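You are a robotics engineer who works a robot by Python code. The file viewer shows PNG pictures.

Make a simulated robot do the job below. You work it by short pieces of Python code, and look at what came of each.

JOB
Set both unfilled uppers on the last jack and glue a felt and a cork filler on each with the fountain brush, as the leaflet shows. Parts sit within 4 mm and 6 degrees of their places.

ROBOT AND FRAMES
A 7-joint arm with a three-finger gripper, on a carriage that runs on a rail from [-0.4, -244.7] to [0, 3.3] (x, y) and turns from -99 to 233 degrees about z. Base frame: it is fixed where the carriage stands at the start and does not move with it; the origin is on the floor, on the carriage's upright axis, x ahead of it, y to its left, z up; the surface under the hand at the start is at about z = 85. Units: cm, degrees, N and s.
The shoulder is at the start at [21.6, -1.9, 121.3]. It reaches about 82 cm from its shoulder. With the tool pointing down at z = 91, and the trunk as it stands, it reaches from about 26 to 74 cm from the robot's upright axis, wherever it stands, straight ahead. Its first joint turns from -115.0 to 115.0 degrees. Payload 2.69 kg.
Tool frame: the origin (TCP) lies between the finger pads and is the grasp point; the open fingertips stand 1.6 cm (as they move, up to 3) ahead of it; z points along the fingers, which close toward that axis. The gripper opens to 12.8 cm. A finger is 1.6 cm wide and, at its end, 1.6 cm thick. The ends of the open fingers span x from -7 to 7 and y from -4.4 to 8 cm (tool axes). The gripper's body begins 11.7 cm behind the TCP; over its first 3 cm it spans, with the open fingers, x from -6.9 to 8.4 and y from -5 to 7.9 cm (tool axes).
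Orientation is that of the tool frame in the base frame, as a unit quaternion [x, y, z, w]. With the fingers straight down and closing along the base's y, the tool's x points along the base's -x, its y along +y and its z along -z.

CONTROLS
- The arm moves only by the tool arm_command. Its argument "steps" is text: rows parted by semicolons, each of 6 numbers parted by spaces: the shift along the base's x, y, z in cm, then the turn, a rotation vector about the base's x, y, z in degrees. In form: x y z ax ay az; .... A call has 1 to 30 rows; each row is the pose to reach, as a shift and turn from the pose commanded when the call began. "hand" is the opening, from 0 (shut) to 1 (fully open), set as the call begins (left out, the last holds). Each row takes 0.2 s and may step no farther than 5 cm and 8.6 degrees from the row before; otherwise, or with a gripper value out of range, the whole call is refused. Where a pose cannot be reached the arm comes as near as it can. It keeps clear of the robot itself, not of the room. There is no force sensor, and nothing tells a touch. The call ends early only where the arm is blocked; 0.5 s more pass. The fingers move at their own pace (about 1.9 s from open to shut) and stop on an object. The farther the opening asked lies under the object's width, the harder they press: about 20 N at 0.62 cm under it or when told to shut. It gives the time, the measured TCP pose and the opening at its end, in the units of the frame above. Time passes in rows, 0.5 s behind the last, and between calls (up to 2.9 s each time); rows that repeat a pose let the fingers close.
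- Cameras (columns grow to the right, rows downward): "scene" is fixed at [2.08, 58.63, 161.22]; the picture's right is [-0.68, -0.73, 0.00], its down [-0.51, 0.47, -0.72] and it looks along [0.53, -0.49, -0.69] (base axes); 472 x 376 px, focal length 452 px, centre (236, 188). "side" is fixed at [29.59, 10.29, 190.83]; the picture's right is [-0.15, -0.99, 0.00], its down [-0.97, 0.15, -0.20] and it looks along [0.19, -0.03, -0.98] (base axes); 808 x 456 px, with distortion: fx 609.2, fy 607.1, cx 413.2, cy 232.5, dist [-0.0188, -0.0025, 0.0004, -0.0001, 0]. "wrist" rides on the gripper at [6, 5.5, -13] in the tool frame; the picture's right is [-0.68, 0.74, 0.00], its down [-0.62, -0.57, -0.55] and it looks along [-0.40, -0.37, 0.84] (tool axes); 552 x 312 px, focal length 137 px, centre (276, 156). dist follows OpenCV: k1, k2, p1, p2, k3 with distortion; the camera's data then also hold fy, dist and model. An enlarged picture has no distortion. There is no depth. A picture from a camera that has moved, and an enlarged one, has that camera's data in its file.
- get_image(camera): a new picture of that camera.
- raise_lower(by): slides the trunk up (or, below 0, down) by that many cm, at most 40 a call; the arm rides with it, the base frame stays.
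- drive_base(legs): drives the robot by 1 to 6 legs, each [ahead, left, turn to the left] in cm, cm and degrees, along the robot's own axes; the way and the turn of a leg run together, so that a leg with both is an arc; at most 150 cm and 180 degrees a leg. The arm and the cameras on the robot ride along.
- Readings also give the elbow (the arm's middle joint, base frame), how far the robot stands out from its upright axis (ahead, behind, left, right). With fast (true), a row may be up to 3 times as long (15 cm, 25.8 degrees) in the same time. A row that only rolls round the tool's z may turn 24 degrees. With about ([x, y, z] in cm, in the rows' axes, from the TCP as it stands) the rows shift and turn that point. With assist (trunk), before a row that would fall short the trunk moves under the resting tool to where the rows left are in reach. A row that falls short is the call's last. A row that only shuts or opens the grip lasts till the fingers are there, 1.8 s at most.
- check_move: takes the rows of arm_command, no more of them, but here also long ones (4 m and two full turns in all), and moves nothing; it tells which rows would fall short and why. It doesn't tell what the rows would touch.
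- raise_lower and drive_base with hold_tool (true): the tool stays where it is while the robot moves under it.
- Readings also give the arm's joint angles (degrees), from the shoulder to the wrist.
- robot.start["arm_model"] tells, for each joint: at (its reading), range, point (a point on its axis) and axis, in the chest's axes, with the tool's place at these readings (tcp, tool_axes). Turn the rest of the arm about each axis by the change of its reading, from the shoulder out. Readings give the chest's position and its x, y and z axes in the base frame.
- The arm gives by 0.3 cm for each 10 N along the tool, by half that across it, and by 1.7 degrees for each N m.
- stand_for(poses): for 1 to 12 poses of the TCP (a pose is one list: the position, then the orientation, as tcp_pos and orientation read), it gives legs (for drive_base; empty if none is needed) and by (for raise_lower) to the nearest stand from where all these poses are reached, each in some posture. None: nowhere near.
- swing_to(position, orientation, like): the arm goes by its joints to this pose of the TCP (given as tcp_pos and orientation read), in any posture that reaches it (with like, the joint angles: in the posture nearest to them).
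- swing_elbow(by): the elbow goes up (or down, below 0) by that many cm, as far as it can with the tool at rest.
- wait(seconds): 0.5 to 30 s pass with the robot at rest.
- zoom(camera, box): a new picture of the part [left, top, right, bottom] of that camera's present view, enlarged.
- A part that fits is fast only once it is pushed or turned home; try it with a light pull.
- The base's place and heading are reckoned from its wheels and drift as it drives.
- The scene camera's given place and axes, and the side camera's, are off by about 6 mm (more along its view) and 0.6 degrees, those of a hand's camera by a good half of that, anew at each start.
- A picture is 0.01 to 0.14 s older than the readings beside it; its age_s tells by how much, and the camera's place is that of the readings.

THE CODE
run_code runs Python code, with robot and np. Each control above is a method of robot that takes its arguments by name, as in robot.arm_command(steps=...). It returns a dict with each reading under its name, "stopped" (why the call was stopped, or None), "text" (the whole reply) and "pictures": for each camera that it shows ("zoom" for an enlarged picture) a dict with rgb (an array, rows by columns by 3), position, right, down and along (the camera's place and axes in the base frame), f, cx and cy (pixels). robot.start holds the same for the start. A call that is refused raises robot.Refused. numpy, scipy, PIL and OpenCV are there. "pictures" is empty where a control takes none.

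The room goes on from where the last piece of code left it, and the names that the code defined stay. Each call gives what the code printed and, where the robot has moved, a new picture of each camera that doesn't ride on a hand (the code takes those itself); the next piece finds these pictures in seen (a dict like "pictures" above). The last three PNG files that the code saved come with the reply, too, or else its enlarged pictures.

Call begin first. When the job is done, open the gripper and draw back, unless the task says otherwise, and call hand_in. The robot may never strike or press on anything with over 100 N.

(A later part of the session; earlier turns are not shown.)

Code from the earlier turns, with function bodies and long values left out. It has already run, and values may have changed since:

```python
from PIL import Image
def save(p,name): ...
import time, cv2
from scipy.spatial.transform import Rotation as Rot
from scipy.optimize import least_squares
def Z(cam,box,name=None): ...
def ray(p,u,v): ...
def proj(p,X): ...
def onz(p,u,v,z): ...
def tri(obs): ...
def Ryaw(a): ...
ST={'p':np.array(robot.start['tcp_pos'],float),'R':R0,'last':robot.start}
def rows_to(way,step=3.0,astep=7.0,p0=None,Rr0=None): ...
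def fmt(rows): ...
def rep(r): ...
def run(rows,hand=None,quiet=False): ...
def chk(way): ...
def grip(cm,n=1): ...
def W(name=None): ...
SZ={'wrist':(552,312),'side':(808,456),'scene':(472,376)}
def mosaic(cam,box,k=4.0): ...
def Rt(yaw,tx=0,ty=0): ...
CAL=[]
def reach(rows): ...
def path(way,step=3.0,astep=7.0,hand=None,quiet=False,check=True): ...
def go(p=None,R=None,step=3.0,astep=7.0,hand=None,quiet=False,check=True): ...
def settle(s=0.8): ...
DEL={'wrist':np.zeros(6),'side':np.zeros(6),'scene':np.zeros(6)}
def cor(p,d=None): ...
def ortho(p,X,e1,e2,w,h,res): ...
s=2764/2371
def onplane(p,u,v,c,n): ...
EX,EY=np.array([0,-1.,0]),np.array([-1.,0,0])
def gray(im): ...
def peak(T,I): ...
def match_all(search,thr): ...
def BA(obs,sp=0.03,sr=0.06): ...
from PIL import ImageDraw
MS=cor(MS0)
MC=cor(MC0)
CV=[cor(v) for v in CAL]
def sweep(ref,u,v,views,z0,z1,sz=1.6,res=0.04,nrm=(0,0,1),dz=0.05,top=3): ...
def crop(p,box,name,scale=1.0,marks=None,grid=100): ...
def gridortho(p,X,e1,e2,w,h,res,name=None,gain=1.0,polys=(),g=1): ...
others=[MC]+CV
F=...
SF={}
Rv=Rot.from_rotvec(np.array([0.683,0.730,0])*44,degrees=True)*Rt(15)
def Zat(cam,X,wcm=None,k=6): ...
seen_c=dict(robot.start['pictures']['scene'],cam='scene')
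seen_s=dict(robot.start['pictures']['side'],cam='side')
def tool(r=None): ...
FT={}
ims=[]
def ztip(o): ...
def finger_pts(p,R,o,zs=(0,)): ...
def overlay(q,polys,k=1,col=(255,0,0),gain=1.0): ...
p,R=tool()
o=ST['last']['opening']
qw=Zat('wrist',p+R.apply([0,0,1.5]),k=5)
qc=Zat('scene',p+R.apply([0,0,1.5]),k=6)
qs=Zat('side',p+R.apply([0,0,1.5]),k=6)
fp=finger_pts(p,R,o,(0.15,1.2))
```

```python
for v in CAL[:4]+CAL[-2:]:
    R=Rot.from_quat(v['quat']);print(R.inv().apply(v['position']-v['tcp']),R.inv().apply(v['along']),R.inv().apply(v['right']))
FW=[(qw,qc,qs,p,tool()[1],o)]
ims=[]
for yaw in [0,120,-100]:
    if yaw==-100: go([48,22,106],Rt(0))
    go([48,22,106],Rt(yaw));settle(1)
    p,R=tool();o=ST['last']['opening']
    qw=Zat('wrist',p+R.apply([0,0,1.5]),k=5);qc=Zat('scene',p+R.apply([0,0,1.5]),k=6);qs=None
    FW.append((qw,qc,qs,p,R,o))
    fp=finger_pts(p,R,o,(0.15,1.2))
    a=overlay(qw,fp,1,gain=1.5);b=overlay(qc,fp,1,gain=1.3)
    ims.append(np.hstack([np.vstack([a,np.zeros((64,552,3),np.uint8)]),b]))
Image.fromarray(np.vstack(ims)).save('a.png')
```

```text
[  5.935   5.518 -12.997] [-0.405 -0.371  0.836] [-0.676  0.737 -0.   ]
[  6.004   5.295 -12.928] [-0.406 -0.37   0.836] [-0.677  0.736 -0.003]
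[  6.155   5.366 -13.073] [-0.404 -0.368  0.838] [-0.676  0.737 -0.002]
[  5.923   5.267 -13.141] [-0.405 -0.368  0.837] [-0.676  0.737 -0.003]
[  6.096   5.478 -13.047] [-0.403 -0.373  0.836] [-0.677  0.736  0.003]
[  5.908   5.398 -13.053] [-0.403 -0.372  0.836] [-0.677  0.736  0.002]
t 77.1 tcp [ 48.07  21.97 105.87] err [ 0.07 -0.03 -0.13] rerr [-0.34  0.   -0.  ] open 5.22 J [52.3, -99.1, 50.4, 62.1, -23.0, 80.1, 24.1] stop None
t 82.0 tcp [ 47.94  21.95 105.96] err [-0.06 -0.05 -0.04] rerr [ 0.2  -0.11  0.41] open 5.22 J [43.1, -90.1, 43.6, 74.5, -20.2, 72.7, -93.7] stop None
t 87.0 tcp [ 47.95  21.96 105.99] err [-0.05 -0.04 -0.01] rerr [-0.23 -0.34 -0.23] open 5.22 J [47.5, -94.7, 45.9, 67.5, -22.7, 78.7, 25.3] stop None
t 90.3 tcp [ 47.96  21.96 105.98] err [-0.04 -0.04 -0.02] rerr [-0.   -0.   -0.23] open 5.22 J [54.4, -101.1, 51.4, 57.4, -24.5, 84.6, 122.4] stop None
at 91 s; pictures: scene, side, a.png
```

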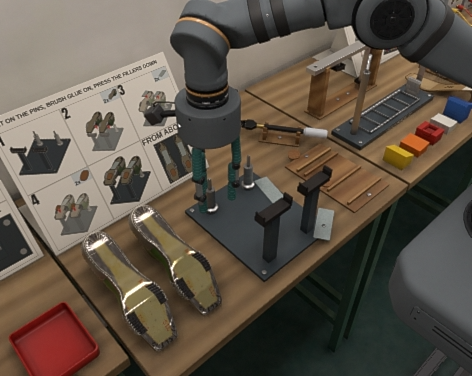

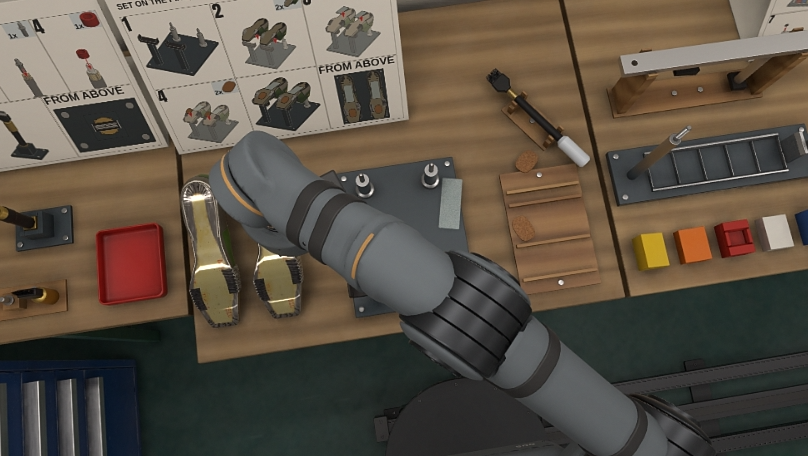

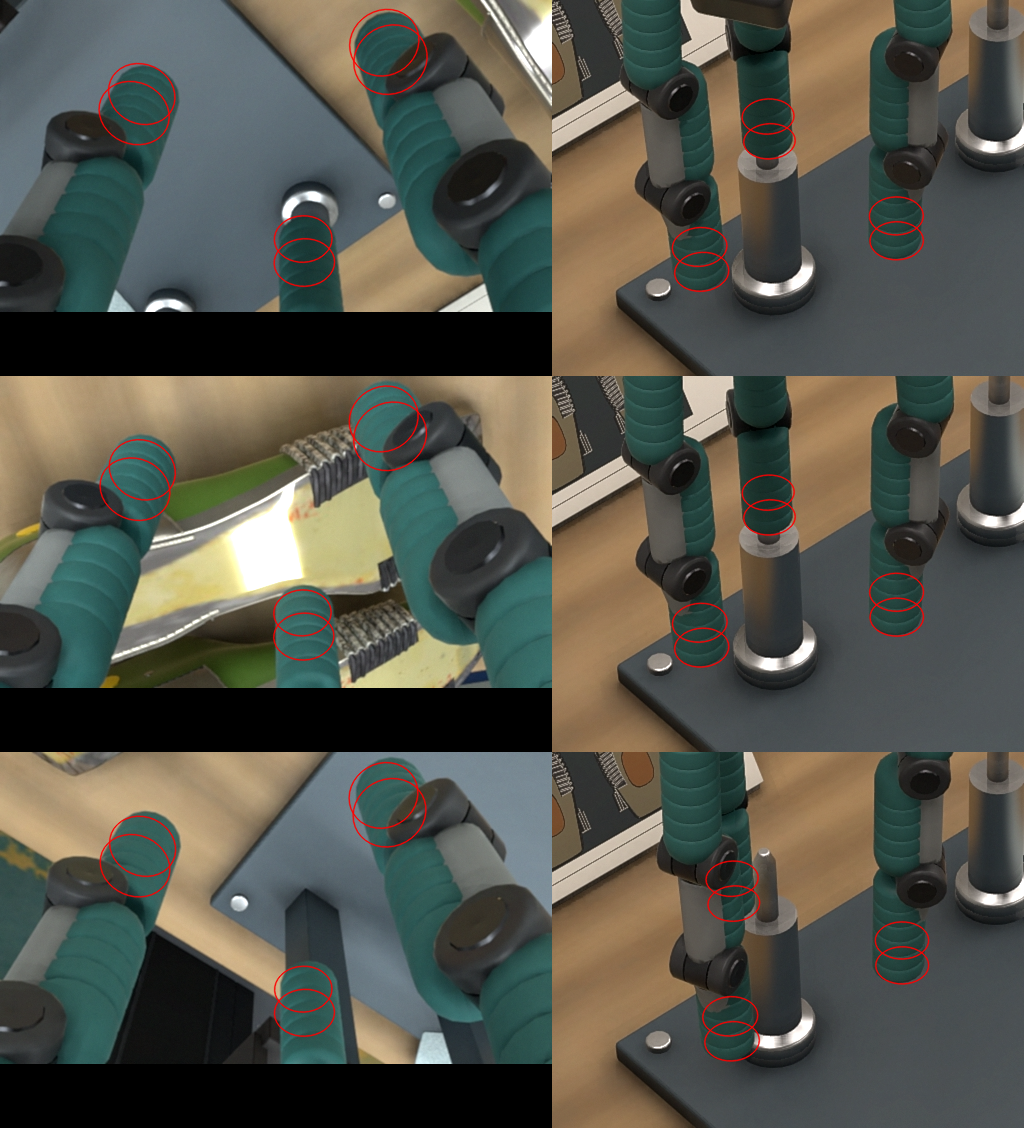

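```python
al=np.array([-6,-5.5,12.4]);al=np.array([-0.4035,-0.3700,0.8368]);al/=np.linalg.norm(al)
rt=np.array([-5.5,6,0]);rt=rt/np.linalg.norm(rt);al-=rt*(al@rt);al/=np.linalg.norm(al);dn=np.cross(al,rt)
MOUNT=np.stack([rt,dn,al],1);print(MOUNT.T)
def tool_from(q):  # q: corrected wrist picture
    B=np.stack([q['right'],q['down'],q['along']],1);d=DEL['wrist']
    A=B@Rot.from_rotvec(d[3:6],degrees=True).as_matrix().T;pos=q['position']-A@d[:3]
    R=Rot.from_matrix(A@MOUNT.T);return pos-R.apply([6,5.5,-13]),R
def pose(pr=True):
    q=cor(dict(W(),cam='wrist'));p,R=tool_from(q)
    if pr: print('pose',p,'d_cmd',p-ST['p'],(R*ST['R'].inv()).as_rotvec(degrees=True).round(2))
    return p,R
ims=[]
for qw,qc,qs,p,R,o in FW:
    p2,R2=tool_from(qw);print(p2,p2-p,(R2*R.inv()).as_rotvec(degrees=True))
    fp=finger_pts(p2,R2,o,(0.15,1.2))
    a=overlay(qw,fp,1,gain=1.5);b=overlay(qc,fp,1,gain=1.3)
    ims.append(np.hstack([np.vstack([a,np.zeros((64,552,3),np.uint8)]),b]))
Image.fromarray(np.vstack([ims[0],ims[3]])).save('a.png')
for i in range(3): pose()
```

```text
[[-0.676  0.737  0.   ]
 [-0.617 -0.565 -0.547]
 [-0.404 -0.37   0.837]]
[ 42.145  22.083 119.938] [0.195 0.133 0.018] [-0.126 -0.083 -0.058]
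[ 48.089  21.886 105.85 ] [ 0.159 -0.024 -0.1  ] [0.034 0.003 0.023]
[ 47.896  21.919 105.834] [-0.024 -0.041 -0.106] [0.153 0.124 0.041]
[ 48.027  21.856 105.913] [ 0.117 -0.064 -0.087] [-0.176  0.066 -0.018]
pose [ 48.027  21.856 105.913] d_cmd [ 0.027 -0.144 -0.087] [-0.18  0.07  0.  ]
pose [ 48.027  21.856 105.913] d_cmd [ 0.027 -0.144 -0.087] [-0.18  0.07  0.  ]
pose [ 48.027  21.856 105.913] d_cmd [ 0.027 -0.144 -0.087] [-0.18  0.07  0.  ]
at 91 s; pictures: a.png
```

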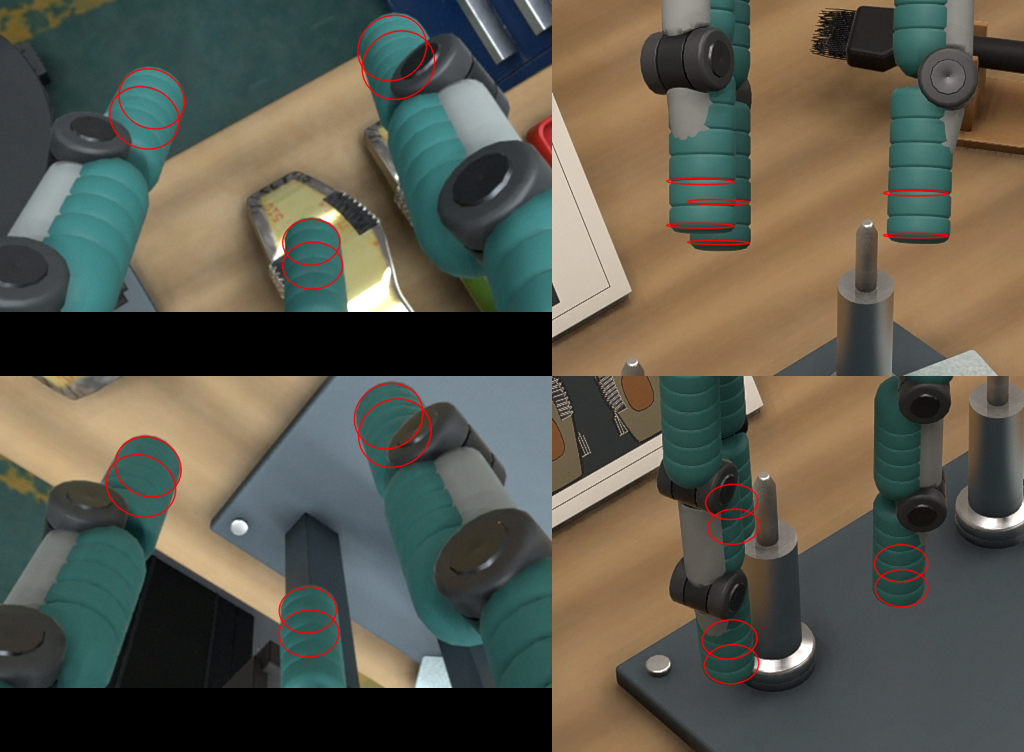

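```python
def servo(p,R,step=3.0,tol=0.04,n=3,astep=7.0,quiet=False,hand=None):
    p=np.array(p,float)
    go(p,R,step,astep,quiet=True,hand=hand);settle(0.5)
    for i in range(n):
        pm,Rm=pose(False);e=p-pm;er=(R*Rm.inv()).as_rotvec(degrees=True)
        if np.linalg.norm(e)<tol and np.linalg.norm(er)<0.2: break
        if np.linalg.norm(e)>0.7: print('servo: big error',e);break
        run([(ST['p']+e,Rot.from_rotvec(er,degrees=True)*ST['R'])]*2,quiet=True)
        ST['p']=p.copy();ST['R']=R
    pm,Rm=pose(False)
    if not quiet: print('servo',pm,'e',pm-p,(Rm*R.inv()).as_rotvec(degrees=True).round(2),'open',ST['last']['opening'],'J',ST['last']['joint angles'])
    return pm,Rm
go([48,10,112],Rt(0),hand=1)
go([48,-13,108],Rt(42.5))
servo([53,-14,97],Rt(42.5))
V1=cor(mosaic('wrist',[184,40,368,200],6));save(V1,'a.png')
```

```text
t 94.8 tcp [ 48.03  10.04 111.91] err [ 0.03  0.04 -0.09] rerr [ 0.11 -0.11 -0.  ] open 12.78 J [59.4, -94.0, 31.9, 79.3, -23.2, 81.2, 11.5] stop None
t 97.4 tcp [ 47.96 -12.96 107.97] err [-0.04  0.04 -0.03] rerr [ 0.23 -0.28  0.42] open 12.78 J [79.0, -82.4, 30.1, 92.5, -18.0, 67.0, -58.0] stop None
servo [ 52.883 -13.986  97.033] e [-0.117  0.014  0.033] [-0.37 -0.02  0.15] open 12.78 J [74.8, -76.6, 48.2, 86.8, -14.5, 52.6, -54.4]
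at 102 s; pictures: scene, side, a.png
```

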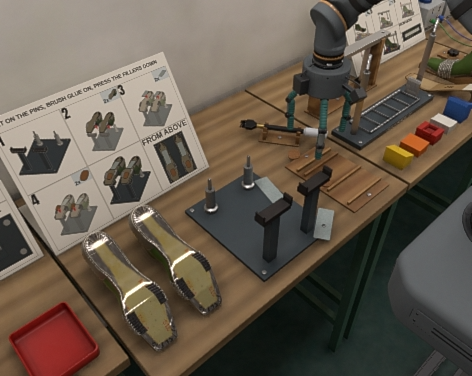

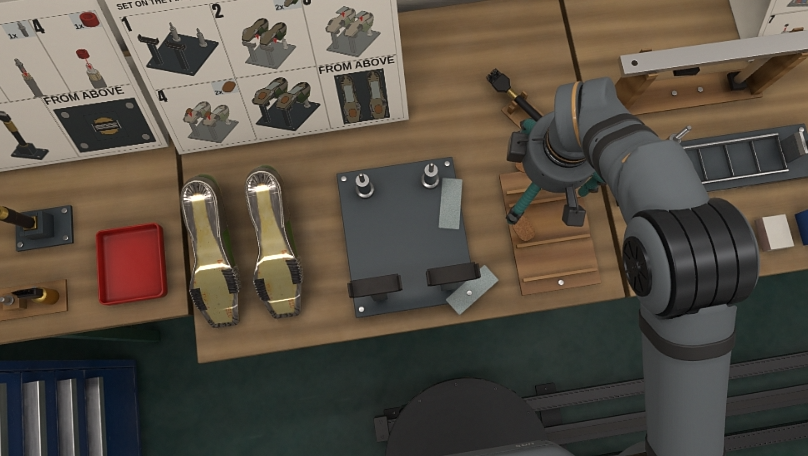

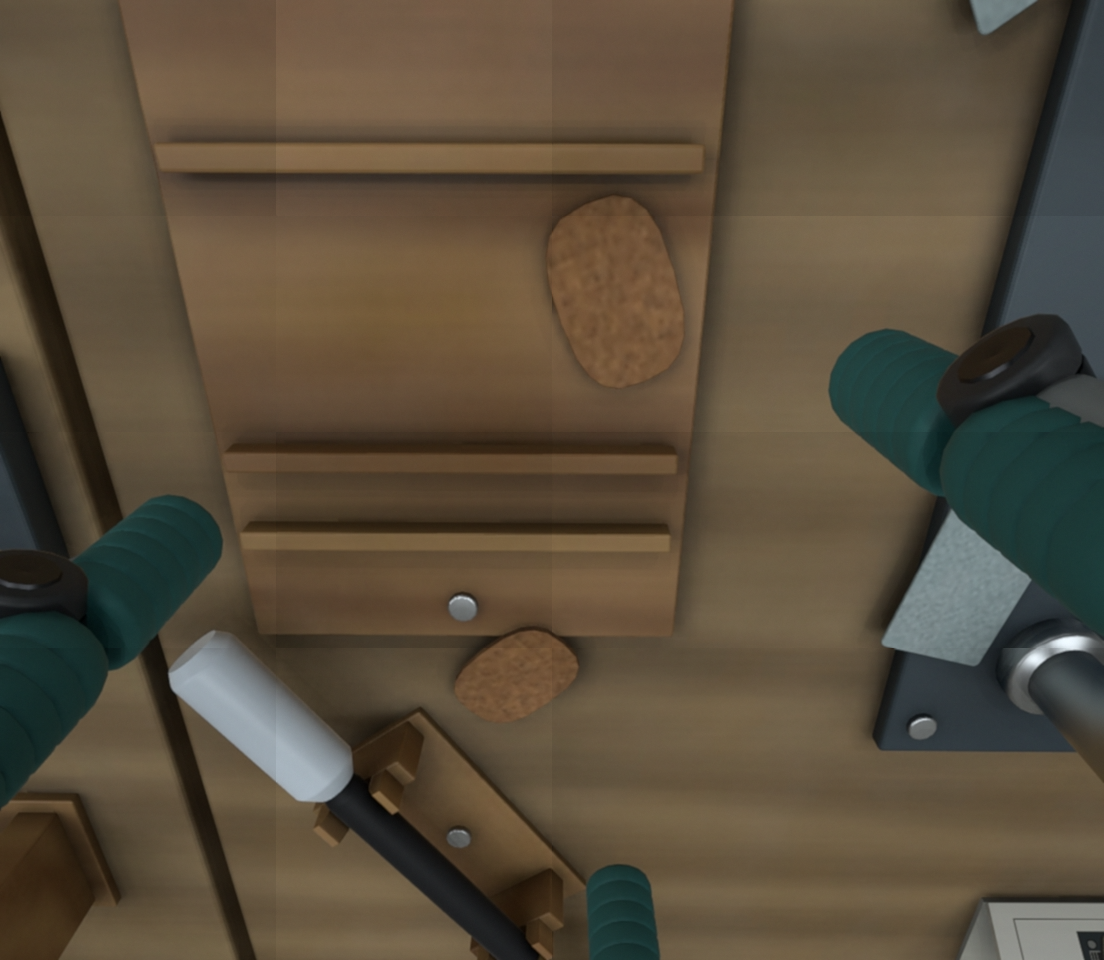

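```python
go([54,-12,97],Rt(125));settle(1)
V2=cor(mosaic('wrist',[140,20,416,230],6));Image.fromarray(V2['rgb']).resize((1104,840)).save('a.png')
go([54,-11,97],Rt(20));go([56,-11,97],Rt(-70));settle(1)
V3=cor(mosaic('wrist',[140,20,416,230],6));Image.fromarray(V3['rgb']).resize((1104,840)).save('b.png')
print(V2['rgb'].shape)
```

```text
t 104.8 tcp [ 53.68 -11.92  97.08] err [-0.32  0.08  0.08] rerr [ 0.41 -0.21  0.49] open 12.78 J [67.6, -70.8, 45.3, 90.0, -13.1, 51.8, -136.2] stop None
t 109.1 tcp [ 53.76 -10.91  97.11] err [-0.24  0.09  0.11] rerr [-0.49  0.15 -0.08] open 12.78 J [67.7, -72.8, 45.9, 89.3, -14.4, 52.4, -28.2] stop None
t 112.2 tcp [ 55.71 -10.93  97.08] err [-0.29  0.07  0.08] rerr [-0.06  0.32  0.11] open 12.78 J [69.6, -74.5, 51.6, 79.0, -15.6, 58.1, 59.3] stop None
(1260, 1656, 3)
at 113 s; pictures: scene, side, a.png, b.png
```

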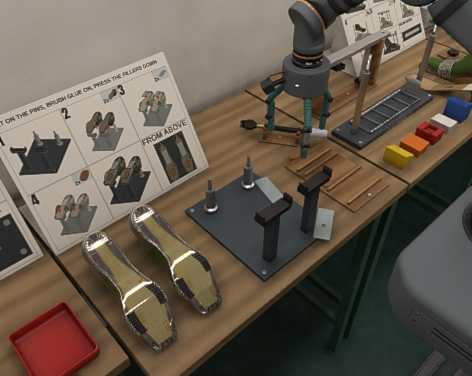

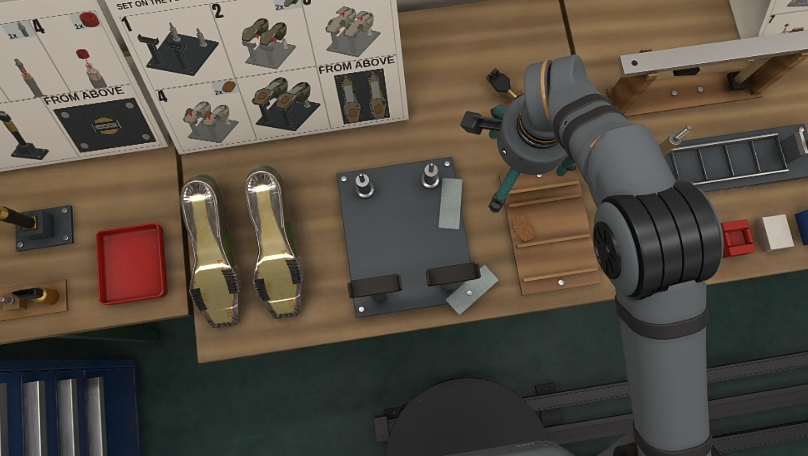

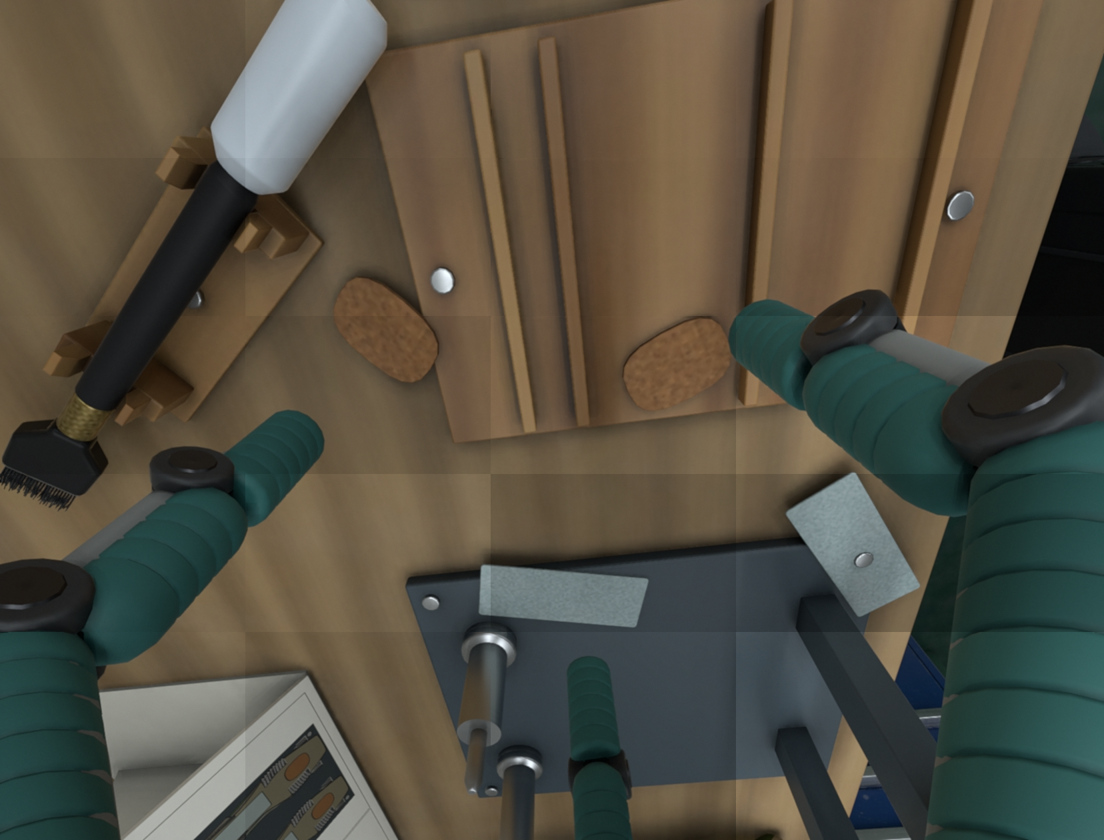

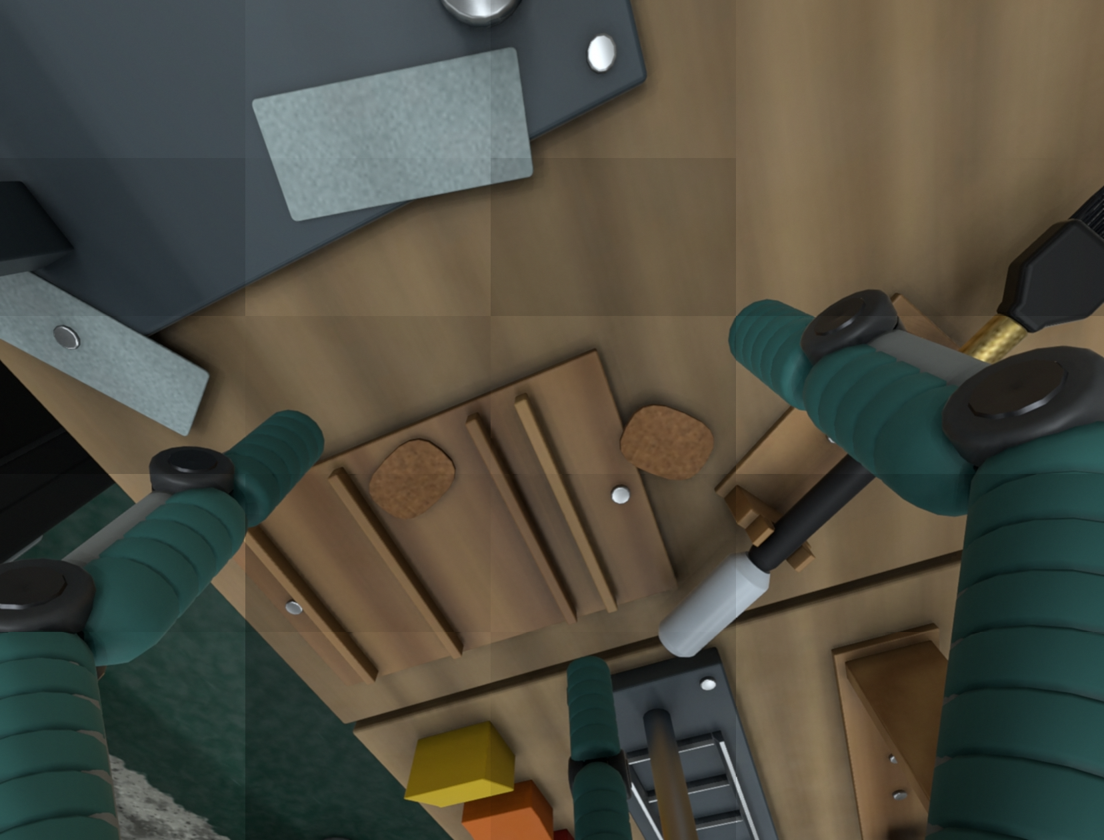

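```python
def zat(x,y,views,z0,z1,sz=1.2,nrm=(0,0,1),dz=0.02,res=0.03):
    nrm=np.array(nrm,float);nrm/=np.linalg.norm(nrm);e1=EX-nrm*(EX@nrm);e1/=np.linalg.norm(e1);e2=np.cross(e1,nrm)
    best=[]
    for z in np.arange(z0,z1,dz):
        Is=[]
        for q in views:
            I=gray(ortho(q,[x,y,z],e1,e2,sz,sz,res));I=I-cv2.GaussianBlur(I,(0,0),8);I-=I.mean();Is.append(I.ravel()/(np.linalg.norm(I)+1e-6))
        Is=np.array(Is);C=Is@Is.T;n=len(Is);best.append(((C.sum()-n)/(n*n-n),z))
    sc,z=max(best);return round(float(z),2),round(float(sc),2)
VV=[V1,V2,V3,MS]
print('cork1');C1P=[]
for dx,dy in [(0,0),(0.9,-0.9),(-0.9,0.9),(0.6,0.6),(-0.6,-0.6),(1,0),(-1,0)]:
    z,sc=zat(60.2+dx,-15.37+dy,VV,85,86.6);C1P.append((60.2+dx,-15.37+dy,z));print(dx,dy,z,sc)
C1P=np.array(C1P);print(np.linalg.lstsq(np.c_[C1P[:,:2]-[60.2,-15.37],np.ones(len(C1P))],C1P[:,2],rcond=None)[0])
print('cork2',[zat(48.16+dx,-12.42+dy,VV,85,86.6) for dx,dy in [(0,0),(1.2,0.3),(-1.2,-0.3),(0,0.7),(0,-0.7)]])
print('felt1',[zat(x,y,[V2,V3,MS],85.6,86.8,sz=2) for x,y in [(54.5,-0.5),(52,0),(57,-1.1)]])
print('felt2',[zat(x,y,[V2,V3,MS],85.6,86.8,sz=1.6) for x,y in [(40.2,-4.2),(37,-0.3)]])
k=1.5
def T3(name,*o): print(name,*tri(o))
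T3('rackFL',(V1,673,635),(V2,455*k,442*k),(V3,597*k,351*k))
T3('rackFR',(V1,260,634),(V3,679*k,590*k))
T3('rail1L',(V1,669,542),(V2,530*k,431*k),(V3,521*k,400*k))
T3('rail1R',(V1,242,541),(V2,473*k,52*k),(V3,612*k,610*k))
T3('rail2L',(V1,677,464),(V2,583*k,425*k),(V3,472*k,420*k))
T3('rail2R',(V1,225,462),(V2,547*k,39*k),(V3,573*k,621*k))
T3('rail3L',(V1,703,158),(V2,751*k,404*k),(V3,335*k,476*k))
T3('rail3R',(V1,157,156),(V3,458*k,656*k))
T3('plateFR',(V1,880,751),(V2,409*k,582*k),(V3,645*k,78*k))
T3('standN',(V1,419,710),(V2,323*k,243*k),(V3,718*k,492*k))
gridortho(MS,[50,-14,85.85],EX,EY,26,36,0.035,'a.png',1.2)
```

```text
cork1
0 0 85.7 0.57
0.9 -0.9 85.52 0.54
-0.9 0.9 85.84 0.51
0.6 0.6 85.56 0.52
-0.6 -0.6 85.8 0.47
1 0 85.54 0.59
-1 0 85.88 0.57
[-0.179 -0.007 85.691]
cork2 [(86.02, 0.58), (86.02, 0.59), (86.02, 0.56), (86.02, 0.72), (86.02, 0.53)]
felt1 [(86.2, 0.65), (86.2, 0.67), (86.18, 0.62)]
felt2 [(86.28, 0.52), (86.46, 0.26)]
rackFL [ 58.462 -10.136  85.541] [0.12, 0.08, 0.09]
rackFR [ 58.411 -23.964  85.894] [0.15, 0.15]
rail1L [ 54.737 -10.626  86.459] [0.08, 0.03, 0.06]
rail1R [ 54.671 -23.522  86.573] [0.06, 0.06, 0.02]
rail2L [ 52.343 -10.611  86.502] [0.1, 0.04, 0.08]
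rail2R [ 52.312 -23.55   86.459] [0.06, 0.05, 0.05]
rail3L [ 45.027 -10.638  86.529] [0.11, 0.06, 0.11]
rail3R [ 45.005 -23.511  86.527] [0.06, 0.06]
plateFR [62.91  -2.293 85.842] [0.2, 0.22, 0.04]
standN [ 61.783 -19.003  85.367] [0.11, 0.07, 0.15]
at 113 s; pictures: a.png
```

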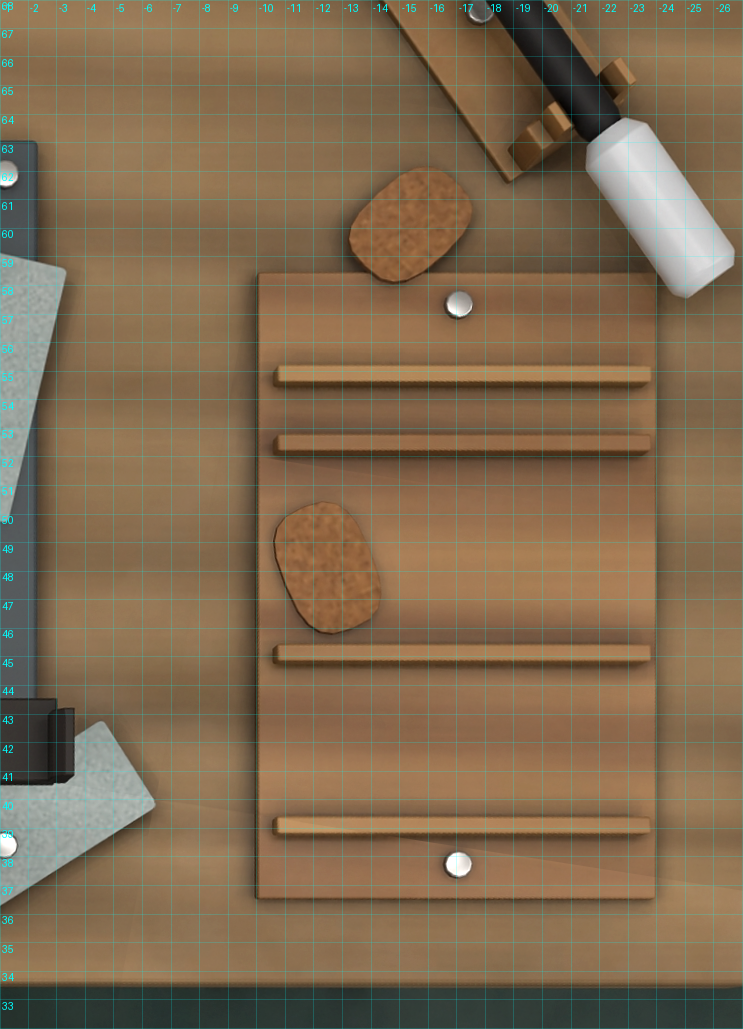

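```python
go([54,-10,98],Rt(-10));settle(1);pose()
for d in [[0,0,-0.1],[0,0,-0.1],[0,0,-0.1],[0,0,0.1],[0.1,0,0],[0.1,0,0],[-0.1,0,0],[0,0.1,0],[0,0.1,0],[0,0,0],[0,0,0]]:
    run([(ST['p']+d,ST['R'])]*2,quiet=True);print(d,end=' ');pose()
settle(2);pose()
```

```text
t 115.3 tcp [53.7  -9.95 98.05] err [-0.3   0.05  0.05] rerr [-0.12 -0.1   0.48] open 12.78 J [69.4, -75.8, 46.5, 87.4, -14.4, 53.7, 1.9] stop None
pose [ 53.976 -10.075  98.243] d_cmd [-0.024 -0.075  0.243] [-0.11 -0.01  0.09]
[0, 0, -0.1] pose [ 53.894 -10.116  98.098] d_cmd [-0.106 -0.116  0.198] [-0.23 -0.02  0.05]
[0, 0, -0.1] pose [ 53.862 -10.066  97.861] d_cmd [-0.138 -0.066  0.061] [-0.14 -0.06  0.04]
[0, 0, -0.1] pose [ 53.862 -10.005  97.768] d_cmd [-0.138 -0.005  0.068] [-0.09  0.03  0.05]
[0, 0, 0.1] pose [ 53.857 -10.105  97.843] d_cmd [-0.143 -0.105  0.043] [-0.22  0.01  0.15]
[0.1, 0, 0] pose [ 54.029 -10.141  97.89 ] d_cmd [-0.071 -0.141  0.09 ] [-0.19 -0.1   0.12]
[0.1, 0, 0] pose [ 54.14  -10.052  97.905] d_cmd [-0.06  -0.052  0.105] [-0.15  0.02  0.  ]
[-0.1, 0, 0] pose [ 53.922 -10.095  97.851] d_cmd [-0.178 -0.095  0.051] [-0.2   0.01  0.09]
[0, 0.1, 0] pose [53.872 -9.972 97.934] d_cmd [-0.228 -0.072  0.134] [-0.09 -0.04  0.08]
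[0, 0.1, 0] pose [53.928 -9.79  97.909] d_cmd [-0.172  0.01   0.109] [-0.2   0.05  0.04]
[0, 0, 0] pose [53.929 -9.798 97.918] d_cmd [-0.171  0.002  0.118] [-0.2   0.05  0.05]
[0, 0, 0] pose [53.928 -9.799 97.918] d_cmd [-0.172  0.001  0.118] [-0.19  0.04  0.04]
pose [53.928 -9.798 97.918] d_cmd [-0.172  0.002  0.118] [-0.19  0.05  0.04]
at 124 s; pictures: scene, side
```

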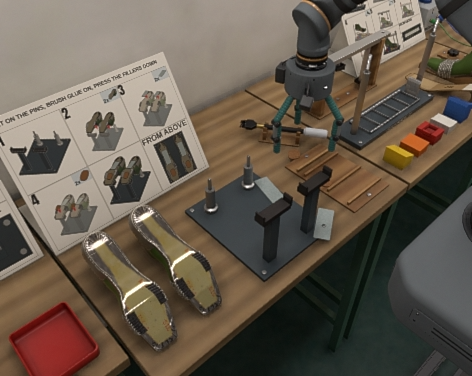

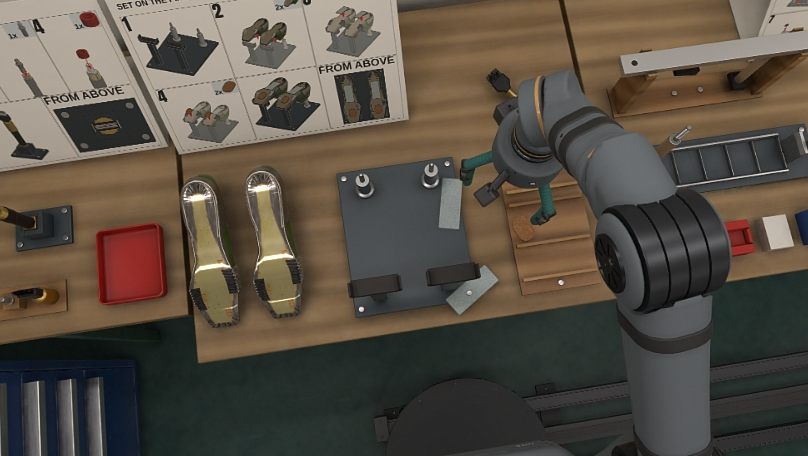

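```python
def fit_rect(q,X,ang,L=9.0,Wd=3.5,nrm=(0,0,1),sides=(0,1,2,3),res=0.02,win=0.35,skip=None):
    # edge fit of a bright rectangle in the plane through X; returns centre, angle, L, W
    nrm=np.array(nrm,float);nrm/=np.linalg.norm(nrm);X=np.array(X,float)
    for it in range(3):
        u=np.array([np.cos(np.radians(ang)),np.sin(np.radians(ang)),0]);u[2]=-(u@nrm)/nrm[2];u/=np.linalg.norm(u);v=np.cross(nrm,u)
        A=[];b=[]
        for sd in sides:
            d,t,h,l=[(u,v,L/2,Wd/2),(-u,v,L/2,Wd/2),(v,u,Wd/2,L/2),(-v,u,Wd/2,L/2)][sd]
            for a in np.arange(-l+0.45,l-0.44,0.25):
                C=X+d*h+t*a
                if skip and skip(C): continue
                im=ortho(q,C,d,t,2*win,0.2,res).astype(float);pr=(im[...,2]+im[...,1]).mean(0)
                if pr.min()==0: continue
                g=-np.gradient(cv2.GaussianBlur(pr[None],(0,0),1.5)[0]);i=g[1:-1].argmax()+1
                if g[i]<3: continue
                off=(i+0.5*(g[i-1]-g[i+1])/(g[i-1]-2*g[i]+g[i+1]+1e-9)-(len(pr)-1)/2)*res
                A.append([d@u,d@v,d@np.cross(nrm,t*a),0.5*(sd<2),0.5*(sd>=2)]);b.append(off)
        A=np.array(A);b=np.array(b)
        so=least_squares(lambda x:np.r_[A@x-b,0.02*x],np.zeros(5),loss='cauchy',f_scale=0.03);x=so.x
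        X=X+u*x[0]+v*x[1];ang+=np.degrees(x[2]);L+=x[3];Wd+=x[4]
    return X,round(ang,2),round(L,2),round(Wd,2),len(b),round(float(np.median(np.abs(A@x-b))),3)
for q in [MS,V3,V2]: print(fit_rect(q,[54.47,-0.53,86.2],-13))
for q in [MS,V2,MC]: print(fit_rect(q,[38.9,-1.67,86.2],-57.8))
rest=[]
a=crop(MS,(1200,1270,1900,1520),None,1.4);b=crop(MC,(1250,600,1700,950),None,1.6)
im=Image.new('RGB',(980,350+560));im.paste(a,(0,0));im.paste(b,(0,350));im=Image.fromarray(np.clip(np.array(im)*1.8,0,255).astype(np.uint8));im.save('a.png')
```

```text
(array([54.472, -0.552, 86.2  ]), np.float64(-13.48), np.float64(9.09), np.float64(3.54), 88, 0.005)
(array([54.427, -0.624, 86.2  ]), np.float64(-13.52), np.float64(9.11), np.float64(3.55), 88, 0.005)
(array([54.413, -0.623, 86.2  ]), np.float64(-13.72), np.float64(9.1), np.float64(3.59), 88, 0.003)
(array([38.821, -1.669, 86.2  ]), np.float64(-57.5), np.float64(9.11), np.float64(3.53), 80, 0.003)
(array([38.78 , -1.726, 86.2  ]), np.float64(-57.34), np.float64(9.17), np.float64(3.55), 90, 0.009)
(array([38.853, -1.691, 86.2  ]), np.float64(-57.31), np.float64(9.13), np.float64(3.55), 88, 0.009)
at 124 s; pictures: a.png
```

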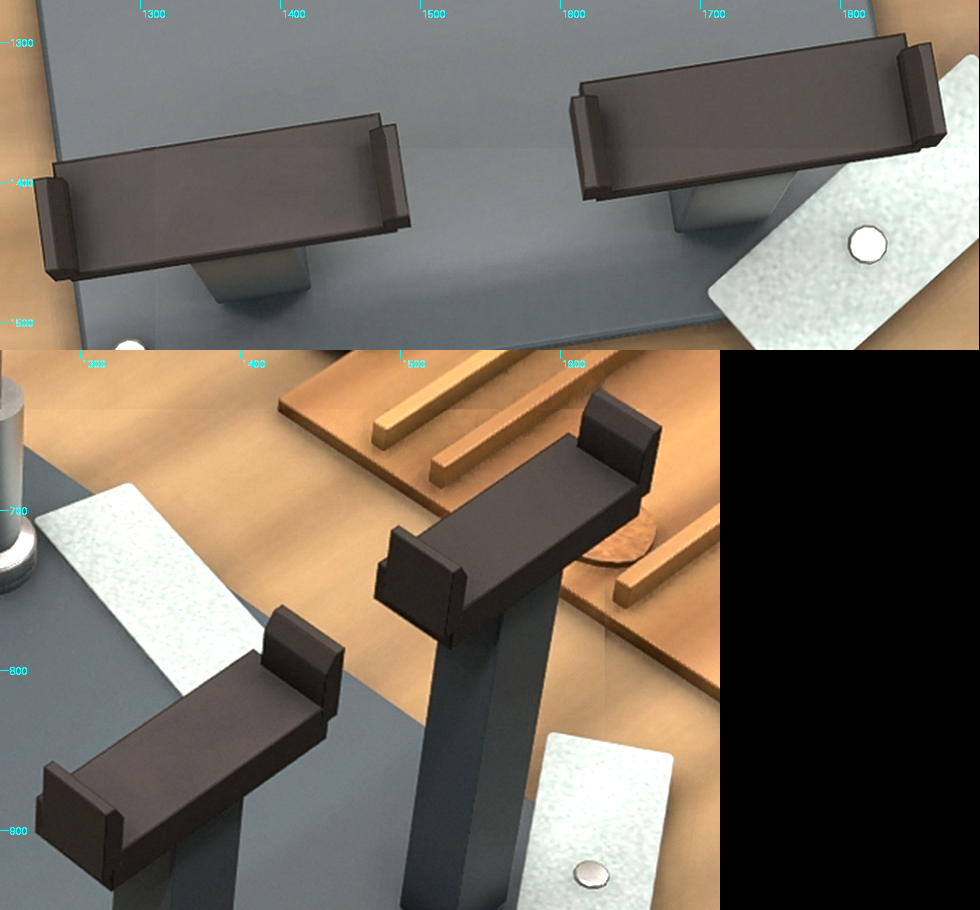

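```python
def a_(u,v): return (MS,1200+u/1.4,1270+v/1.4)
def b_(u,v): return (MC,1250+u/1.6,600+(v-350)/1.6)
for nm,a,b in [('L lipR far',(396,124),(283,605)),('L lipR near',(410,226),(344,648)),('L lipL far',(35,180),(45,767)),('L pad farL',(54,163),(37,799)),('R lipR far',(931,43),(601,389)),('R lipR near',(946,133),(661,426)),('R lipL far',(570,98),(392,531)),('R pad farL',(580,83),(380,564))]:
    T3(nm,a_(*a),b_(*b))
def servo(p,R,step=3.0,tol=0.08,n=3,astep=7.0,quiet=False,hand=None,axes=(1,1,1)):
    p=np.array(p,float)
    go(p,R,step,astep,quiet=True,hand=hand);settle(0.5)
    for i in range(n):
        pm,Rm=pose(False);e=(p-pm)*np.array(axes);er=(R*Rm.inv()).as_rotvec(degrees=True)
        if np.linalg.norm(e)<tol and np.linalg.norm(er)<0.3: break
        if np.linalg.norm(e)>0.7: print('servo: big error',e);break
        run([(ST['p']+0.85*e,Rot.from_rotvec(0.8*er,degrees=True)*ST['R'])]*2,quiet=True)
        ST['p']=p.copy();ST['R']=R
    pm,Rm=pose(False)
    if not quiet: print('servo',pm,'e',pm-p,(Rm*R.inv()).as_rotvec(degrees=True).round(2),'open',ST['last']['opening'],'J',ST['last']['joint angles'])
    return pm,Rm
c1=np.array([54.44,-0.6,86.2]);ang=-13.5;R=Rt(ang);nn=R.apply([0,1,0])
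rr=(3.55+1.6)/1.5;off=rr/4
g1=c1-nn*off;g1[2]=86.0+2.86;print(g1,2*(rr-0.8))
grip(6.5)
go([54.3,-4,100],R);go(g1+[0,0,4],R)
servo(g1+[0,0,0.8],R,step=1.5)
def look(k=5,zc=2.5,names=('a.png','b.png'),gain=1.2,cam2='scene',k2=6):
    p,R=pose(False);X=p+R.apply([0,0,zc])
    qw=Zat('wrist',X,k=k);qc=Zat(cam2,X,k=k2)
    a=overlay(qw,[],1,gain=gain);b=overlay(qc,[],1,gain=gain)
    h=max(a.shape[0],b.shape[0]);pad=lambda m:np.vstack([m,np.zeros((h-m.shape[0],m.shape[1],3),np.uint8)])
    Image.fromarray(np.hstack([pad(a),pad(b)])).save(names[0]);return qw,qc
qw,qc=look(k=4)
```

```text
L lipR far [ 41.104  10.099 102.011] [0.0, 0.0]
L lipR near [ 38.977  10.184 102.162] [0.1, 0.1]
L lipL far [ 41.106  17.869 102.016] [0.01, 0.01]
L pad farL [ 41.628  17.56  100.332] [0.0, 0.0]
R lipR far [ 41.071  -1.478 102.012] [0.01, 0.01]
R lipR near [ 39.124  -1.443 102.051] [0.01, 0.01]
R lipL far [ 41.072   6.341 102.056] [0.01, 0.01]
R pad farL [ 41.573   6.002 100.409] [0.02, 0.02]
[54.24  -1.435 88.86 ] 5.2666666666666675
t 125.2 tcp [53.92 -9.79 97.84] err [-0.18  0.01  0.04] rerr [-0.11  0.01  0.13] open 6.43 J [69.0, -75.7, 46.8, 87.3, -14.3, 53.5, 2.5] stop None
t 126.3 tcp [ 54.22  -3.95 100.04] err [-0.08  0.05  0.04] rerr [-0.11  0.01  0.4 ] open 6.43 J [63.9, -77.9, 43.5, 86.6, -15.9, 58.3, 11.7] stop None
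t 127.3 tcp [53.98 -1.54 93.01] err [-0.26  -0.105  0.15 ] rerr [-0.31  0.27  0.29] open 6.43 J [62.8, -79.9, 53.2, 86.3, -12.7, 47.5, 18.2] stop None
servo [54.213 -1.548 89.624] e [-0.026 -0.113 -0.036] [ 0.19 -0.2  -0.28] open 6.43 J [63.1, -80.1, 58.0, 85.7, -10.7, 42.0, 19.7]
at 130 s; pictures: scene, side, a.png
```

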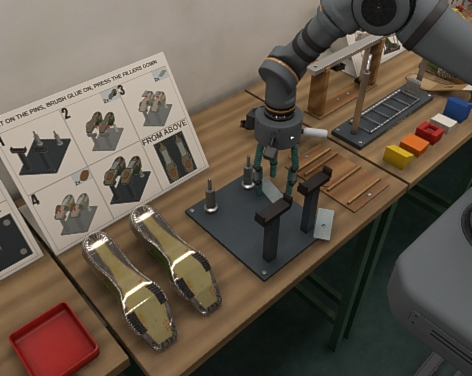

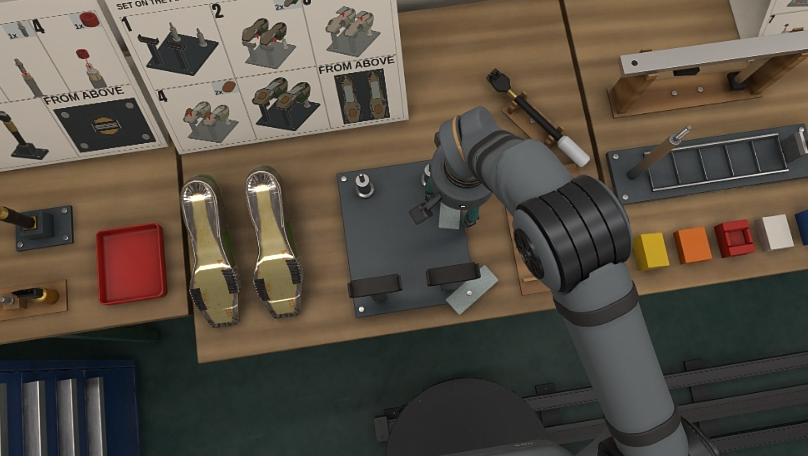

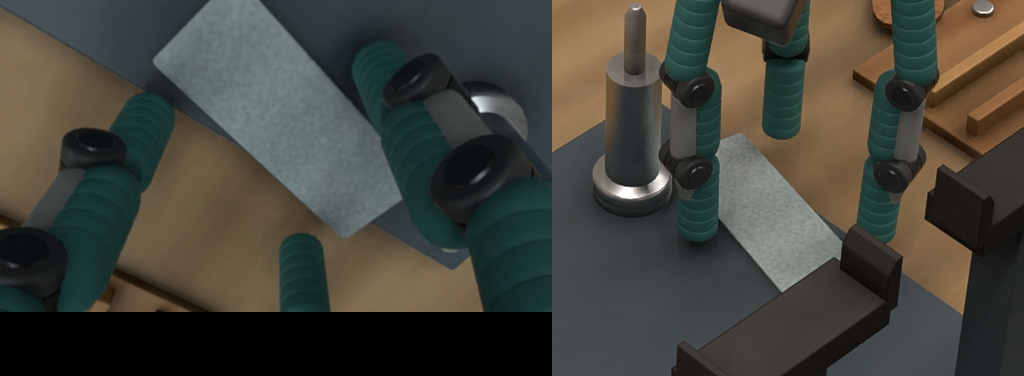

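```python
def step(d,n=1,pr=True):
    run([(ST['p']+np.array(d,float)*(i+1)/n,ST['R']) for i in range(n)]+[(ST['p']+np.array(d,float),ST['R'])],quiet=True)
    return pose(pr)
step([0,0.08,-0.5],2)
for i in range(6):
    p,R_=step([0,0,-0.12]);print('   cmd tip',round(ST['p'][2]-ztip(6.43),3),'tip',round(p[2]-ztip(6.43),3))
    if p[2]-ST['p'][2]>0.14: break
```

```text
pose [54.133 -1.526 88.883] d_cmd [-0.106 -0.172 -0.277] [ 0.11 -0.21 -0.3 ]
pose [54.122 -1.519 88.844] d_cmd [-0.118 -0.164 -0.196] [ 0.1  -0.2  -0.29]
   cmd tip 86.276 tip 86.08
pose [54.124 -1.513 88.83 ] d_cmd [-0.115 -0.159 -0.09 ] [ 0.07 -0.11 -0.26]
   cmd tip 86.156 tip 86.066
pose [54.129 -1.354 89.018] d_cmd [-0.111  0.001  0.218] [ 0.16  0.04 -0.28]
   cmd tip 86.036 tip 86.253
at 133 s; pictures: scene, side
```

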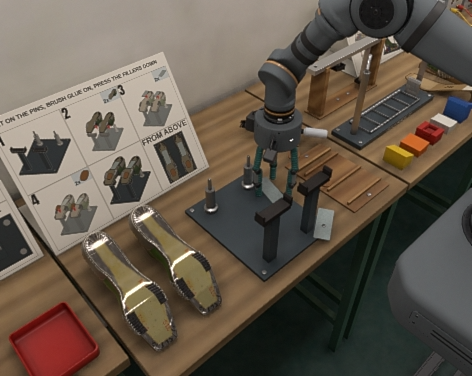

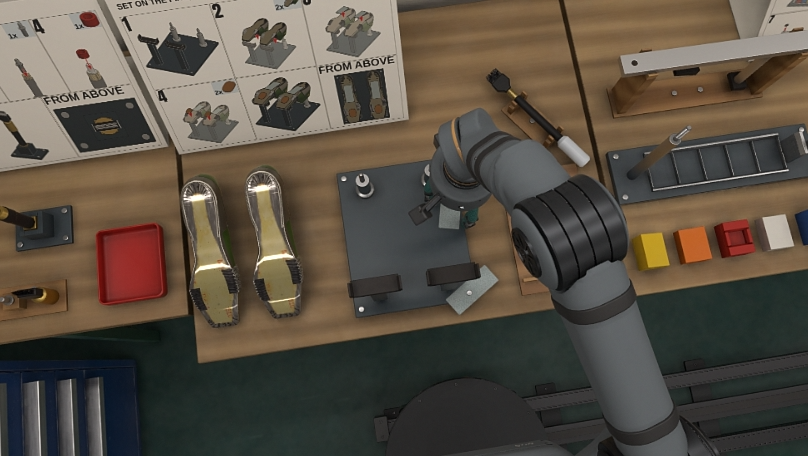

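```python
print(ST['last']['text'])
qw0,qc0=qw,qc
qw,qc=look(k=4)
for q in (qw0,qw): print(tool_from(q)[0],fit_rect(q,[54.44,-0.6,86.2],-13.5,9.1,3.55))
p,R_=pose()
a=overlay(qc,finger_pts(p,R_,6.43,(0.15,)),2,gain=1.4)
Image.fromarray(a).save('a.png')
```

```text
time_s: 132.5
tcp_pos: [54.04, -1.36, 88.92]
orientation: [0.119, 0.993, 0.001, -0.001]
opening: 6.46
joint angles: [62.7, -79.8, 59.0, 85.3, -10.5, 41.6, 19.8]
elbow: [38.53, -6.2, 133.62]
joints allow a turn about the tool's z of: [150.0, -190.0]
trunk travel left (down, up): [-83.7, 15.3]
robot x, y, heading: [0.21, -0.13, -0.0]
stands out: [61.4, 21.9, 24.3, 265.7]
chest position: [-0.12, 0.02, 121.96]
chest axes: [[1.0, -0.0001, 0.0005], [0.0001, 1.0, 0.0002], [-0.0005, -0.0002, 1.0]]
[54.213 -1.548 89.624] (array([54.474, -0.677, 86.2  ]), np.float64(-13.34), np.float64(9.16), np.float64(3.57), 77, 0.004)
[54.129 -1.354 89.018] (array([54.435, -0.566, 86.2  ]), np.float64(-13.38), np.float64(9.16), np.float64(3.57), 80, 0.005)
pose [54.129 -1.354 89.018] d_cmd [-0.111  0.001  0.218] [ 0.16  0.04 -0.28]
at 133 s; pictures: a.png
```

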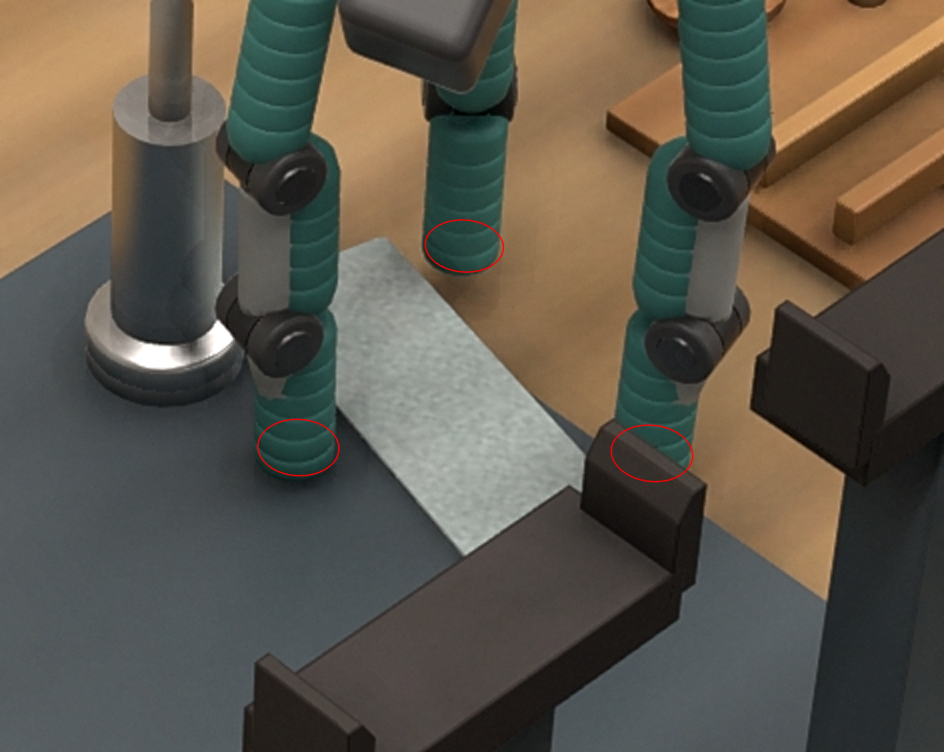

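```python
def track(q0,q1,X,half=30,srch=25):
    u,v=proj(q0,X).round().astype(int);g0=gray(q0['rgb']);g1=gray(q1['rgb'])
    ou,ov=int(round(q1['cx']-q0['cx'])),int(round(q1['cy']-q0['cy']))
    T=g0[v-half:v+half,u-half:u+half];I=g1[v+ov-half-srch:v+ov+half+srch,u+ou-half-srch:u+ou+half+srch]
    dx,dy,sc=peak(T,I);dx+=ou-(q1['cx']-q0['cx']);dy+=ov-(q1['cy']-q0['cy'])
    z=(X-q0['position'])@q0['along'];return np.array([dx,dy])*z/q0['f'],round(float(sc),2)
Xk=p+R_.apply([0,4.6,-1.0]);q0=Zat('scene',Xk)
for i in range(3):
    p,R_=step([0,0,-0.1]);q1=Zat('scene',Xk);d,sc=track(q0,q1,Xk,18)
    print('   cmd tip',round(ST['p'][2]-ztip(6.43),3),'tip',round(p[2]-ztip(6.43),3),'scene dz',-d[1]/0.76,d,sc,'chest',ST['last']['chest position'],ST['last']['tcp_pos'])
```

```text
pose [54.134 -1.355 89.012] d_cmd [-0.106 -0.001  0.312] [ 0.2   0.06 -0.28]
   cmd tip 85.936 tip 86.247 scene dz 0.0023824771935474433 [ 0.001 -0.002] 1.0 chest [-0.12, 0.04, 121.96] [54.04, -1.36, 88.92]
pose [54.13  -1.36  89.009] d_cmd [-0.11  -0.005  0.409] [ 0.27  0.12 -0.29]
   cmd tip 85.836 tip 86.245 scene dz 0.009383684027860236 [-0.001 -0.007] 1.0 chest [-0.15, 0.04, 121.96] [54.05, -1.37, 88.91]
pose [54.209 -1.456 88.875] d_cmd [-0.03  -0.101  0.375] [ 0.26  0.18 -0.34]
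   cmd tip 85.736 tip 86.111 scene dz 0.015718789220170167 [-0.004 -0.012] 1.0 chest [-0.11, -0.07, 122.02] [54.05, -1.37, 88.91]
at 134 s; pictures: scene, side, 521_zoom.png, 524_zoom.png, 527_zoom.png
```

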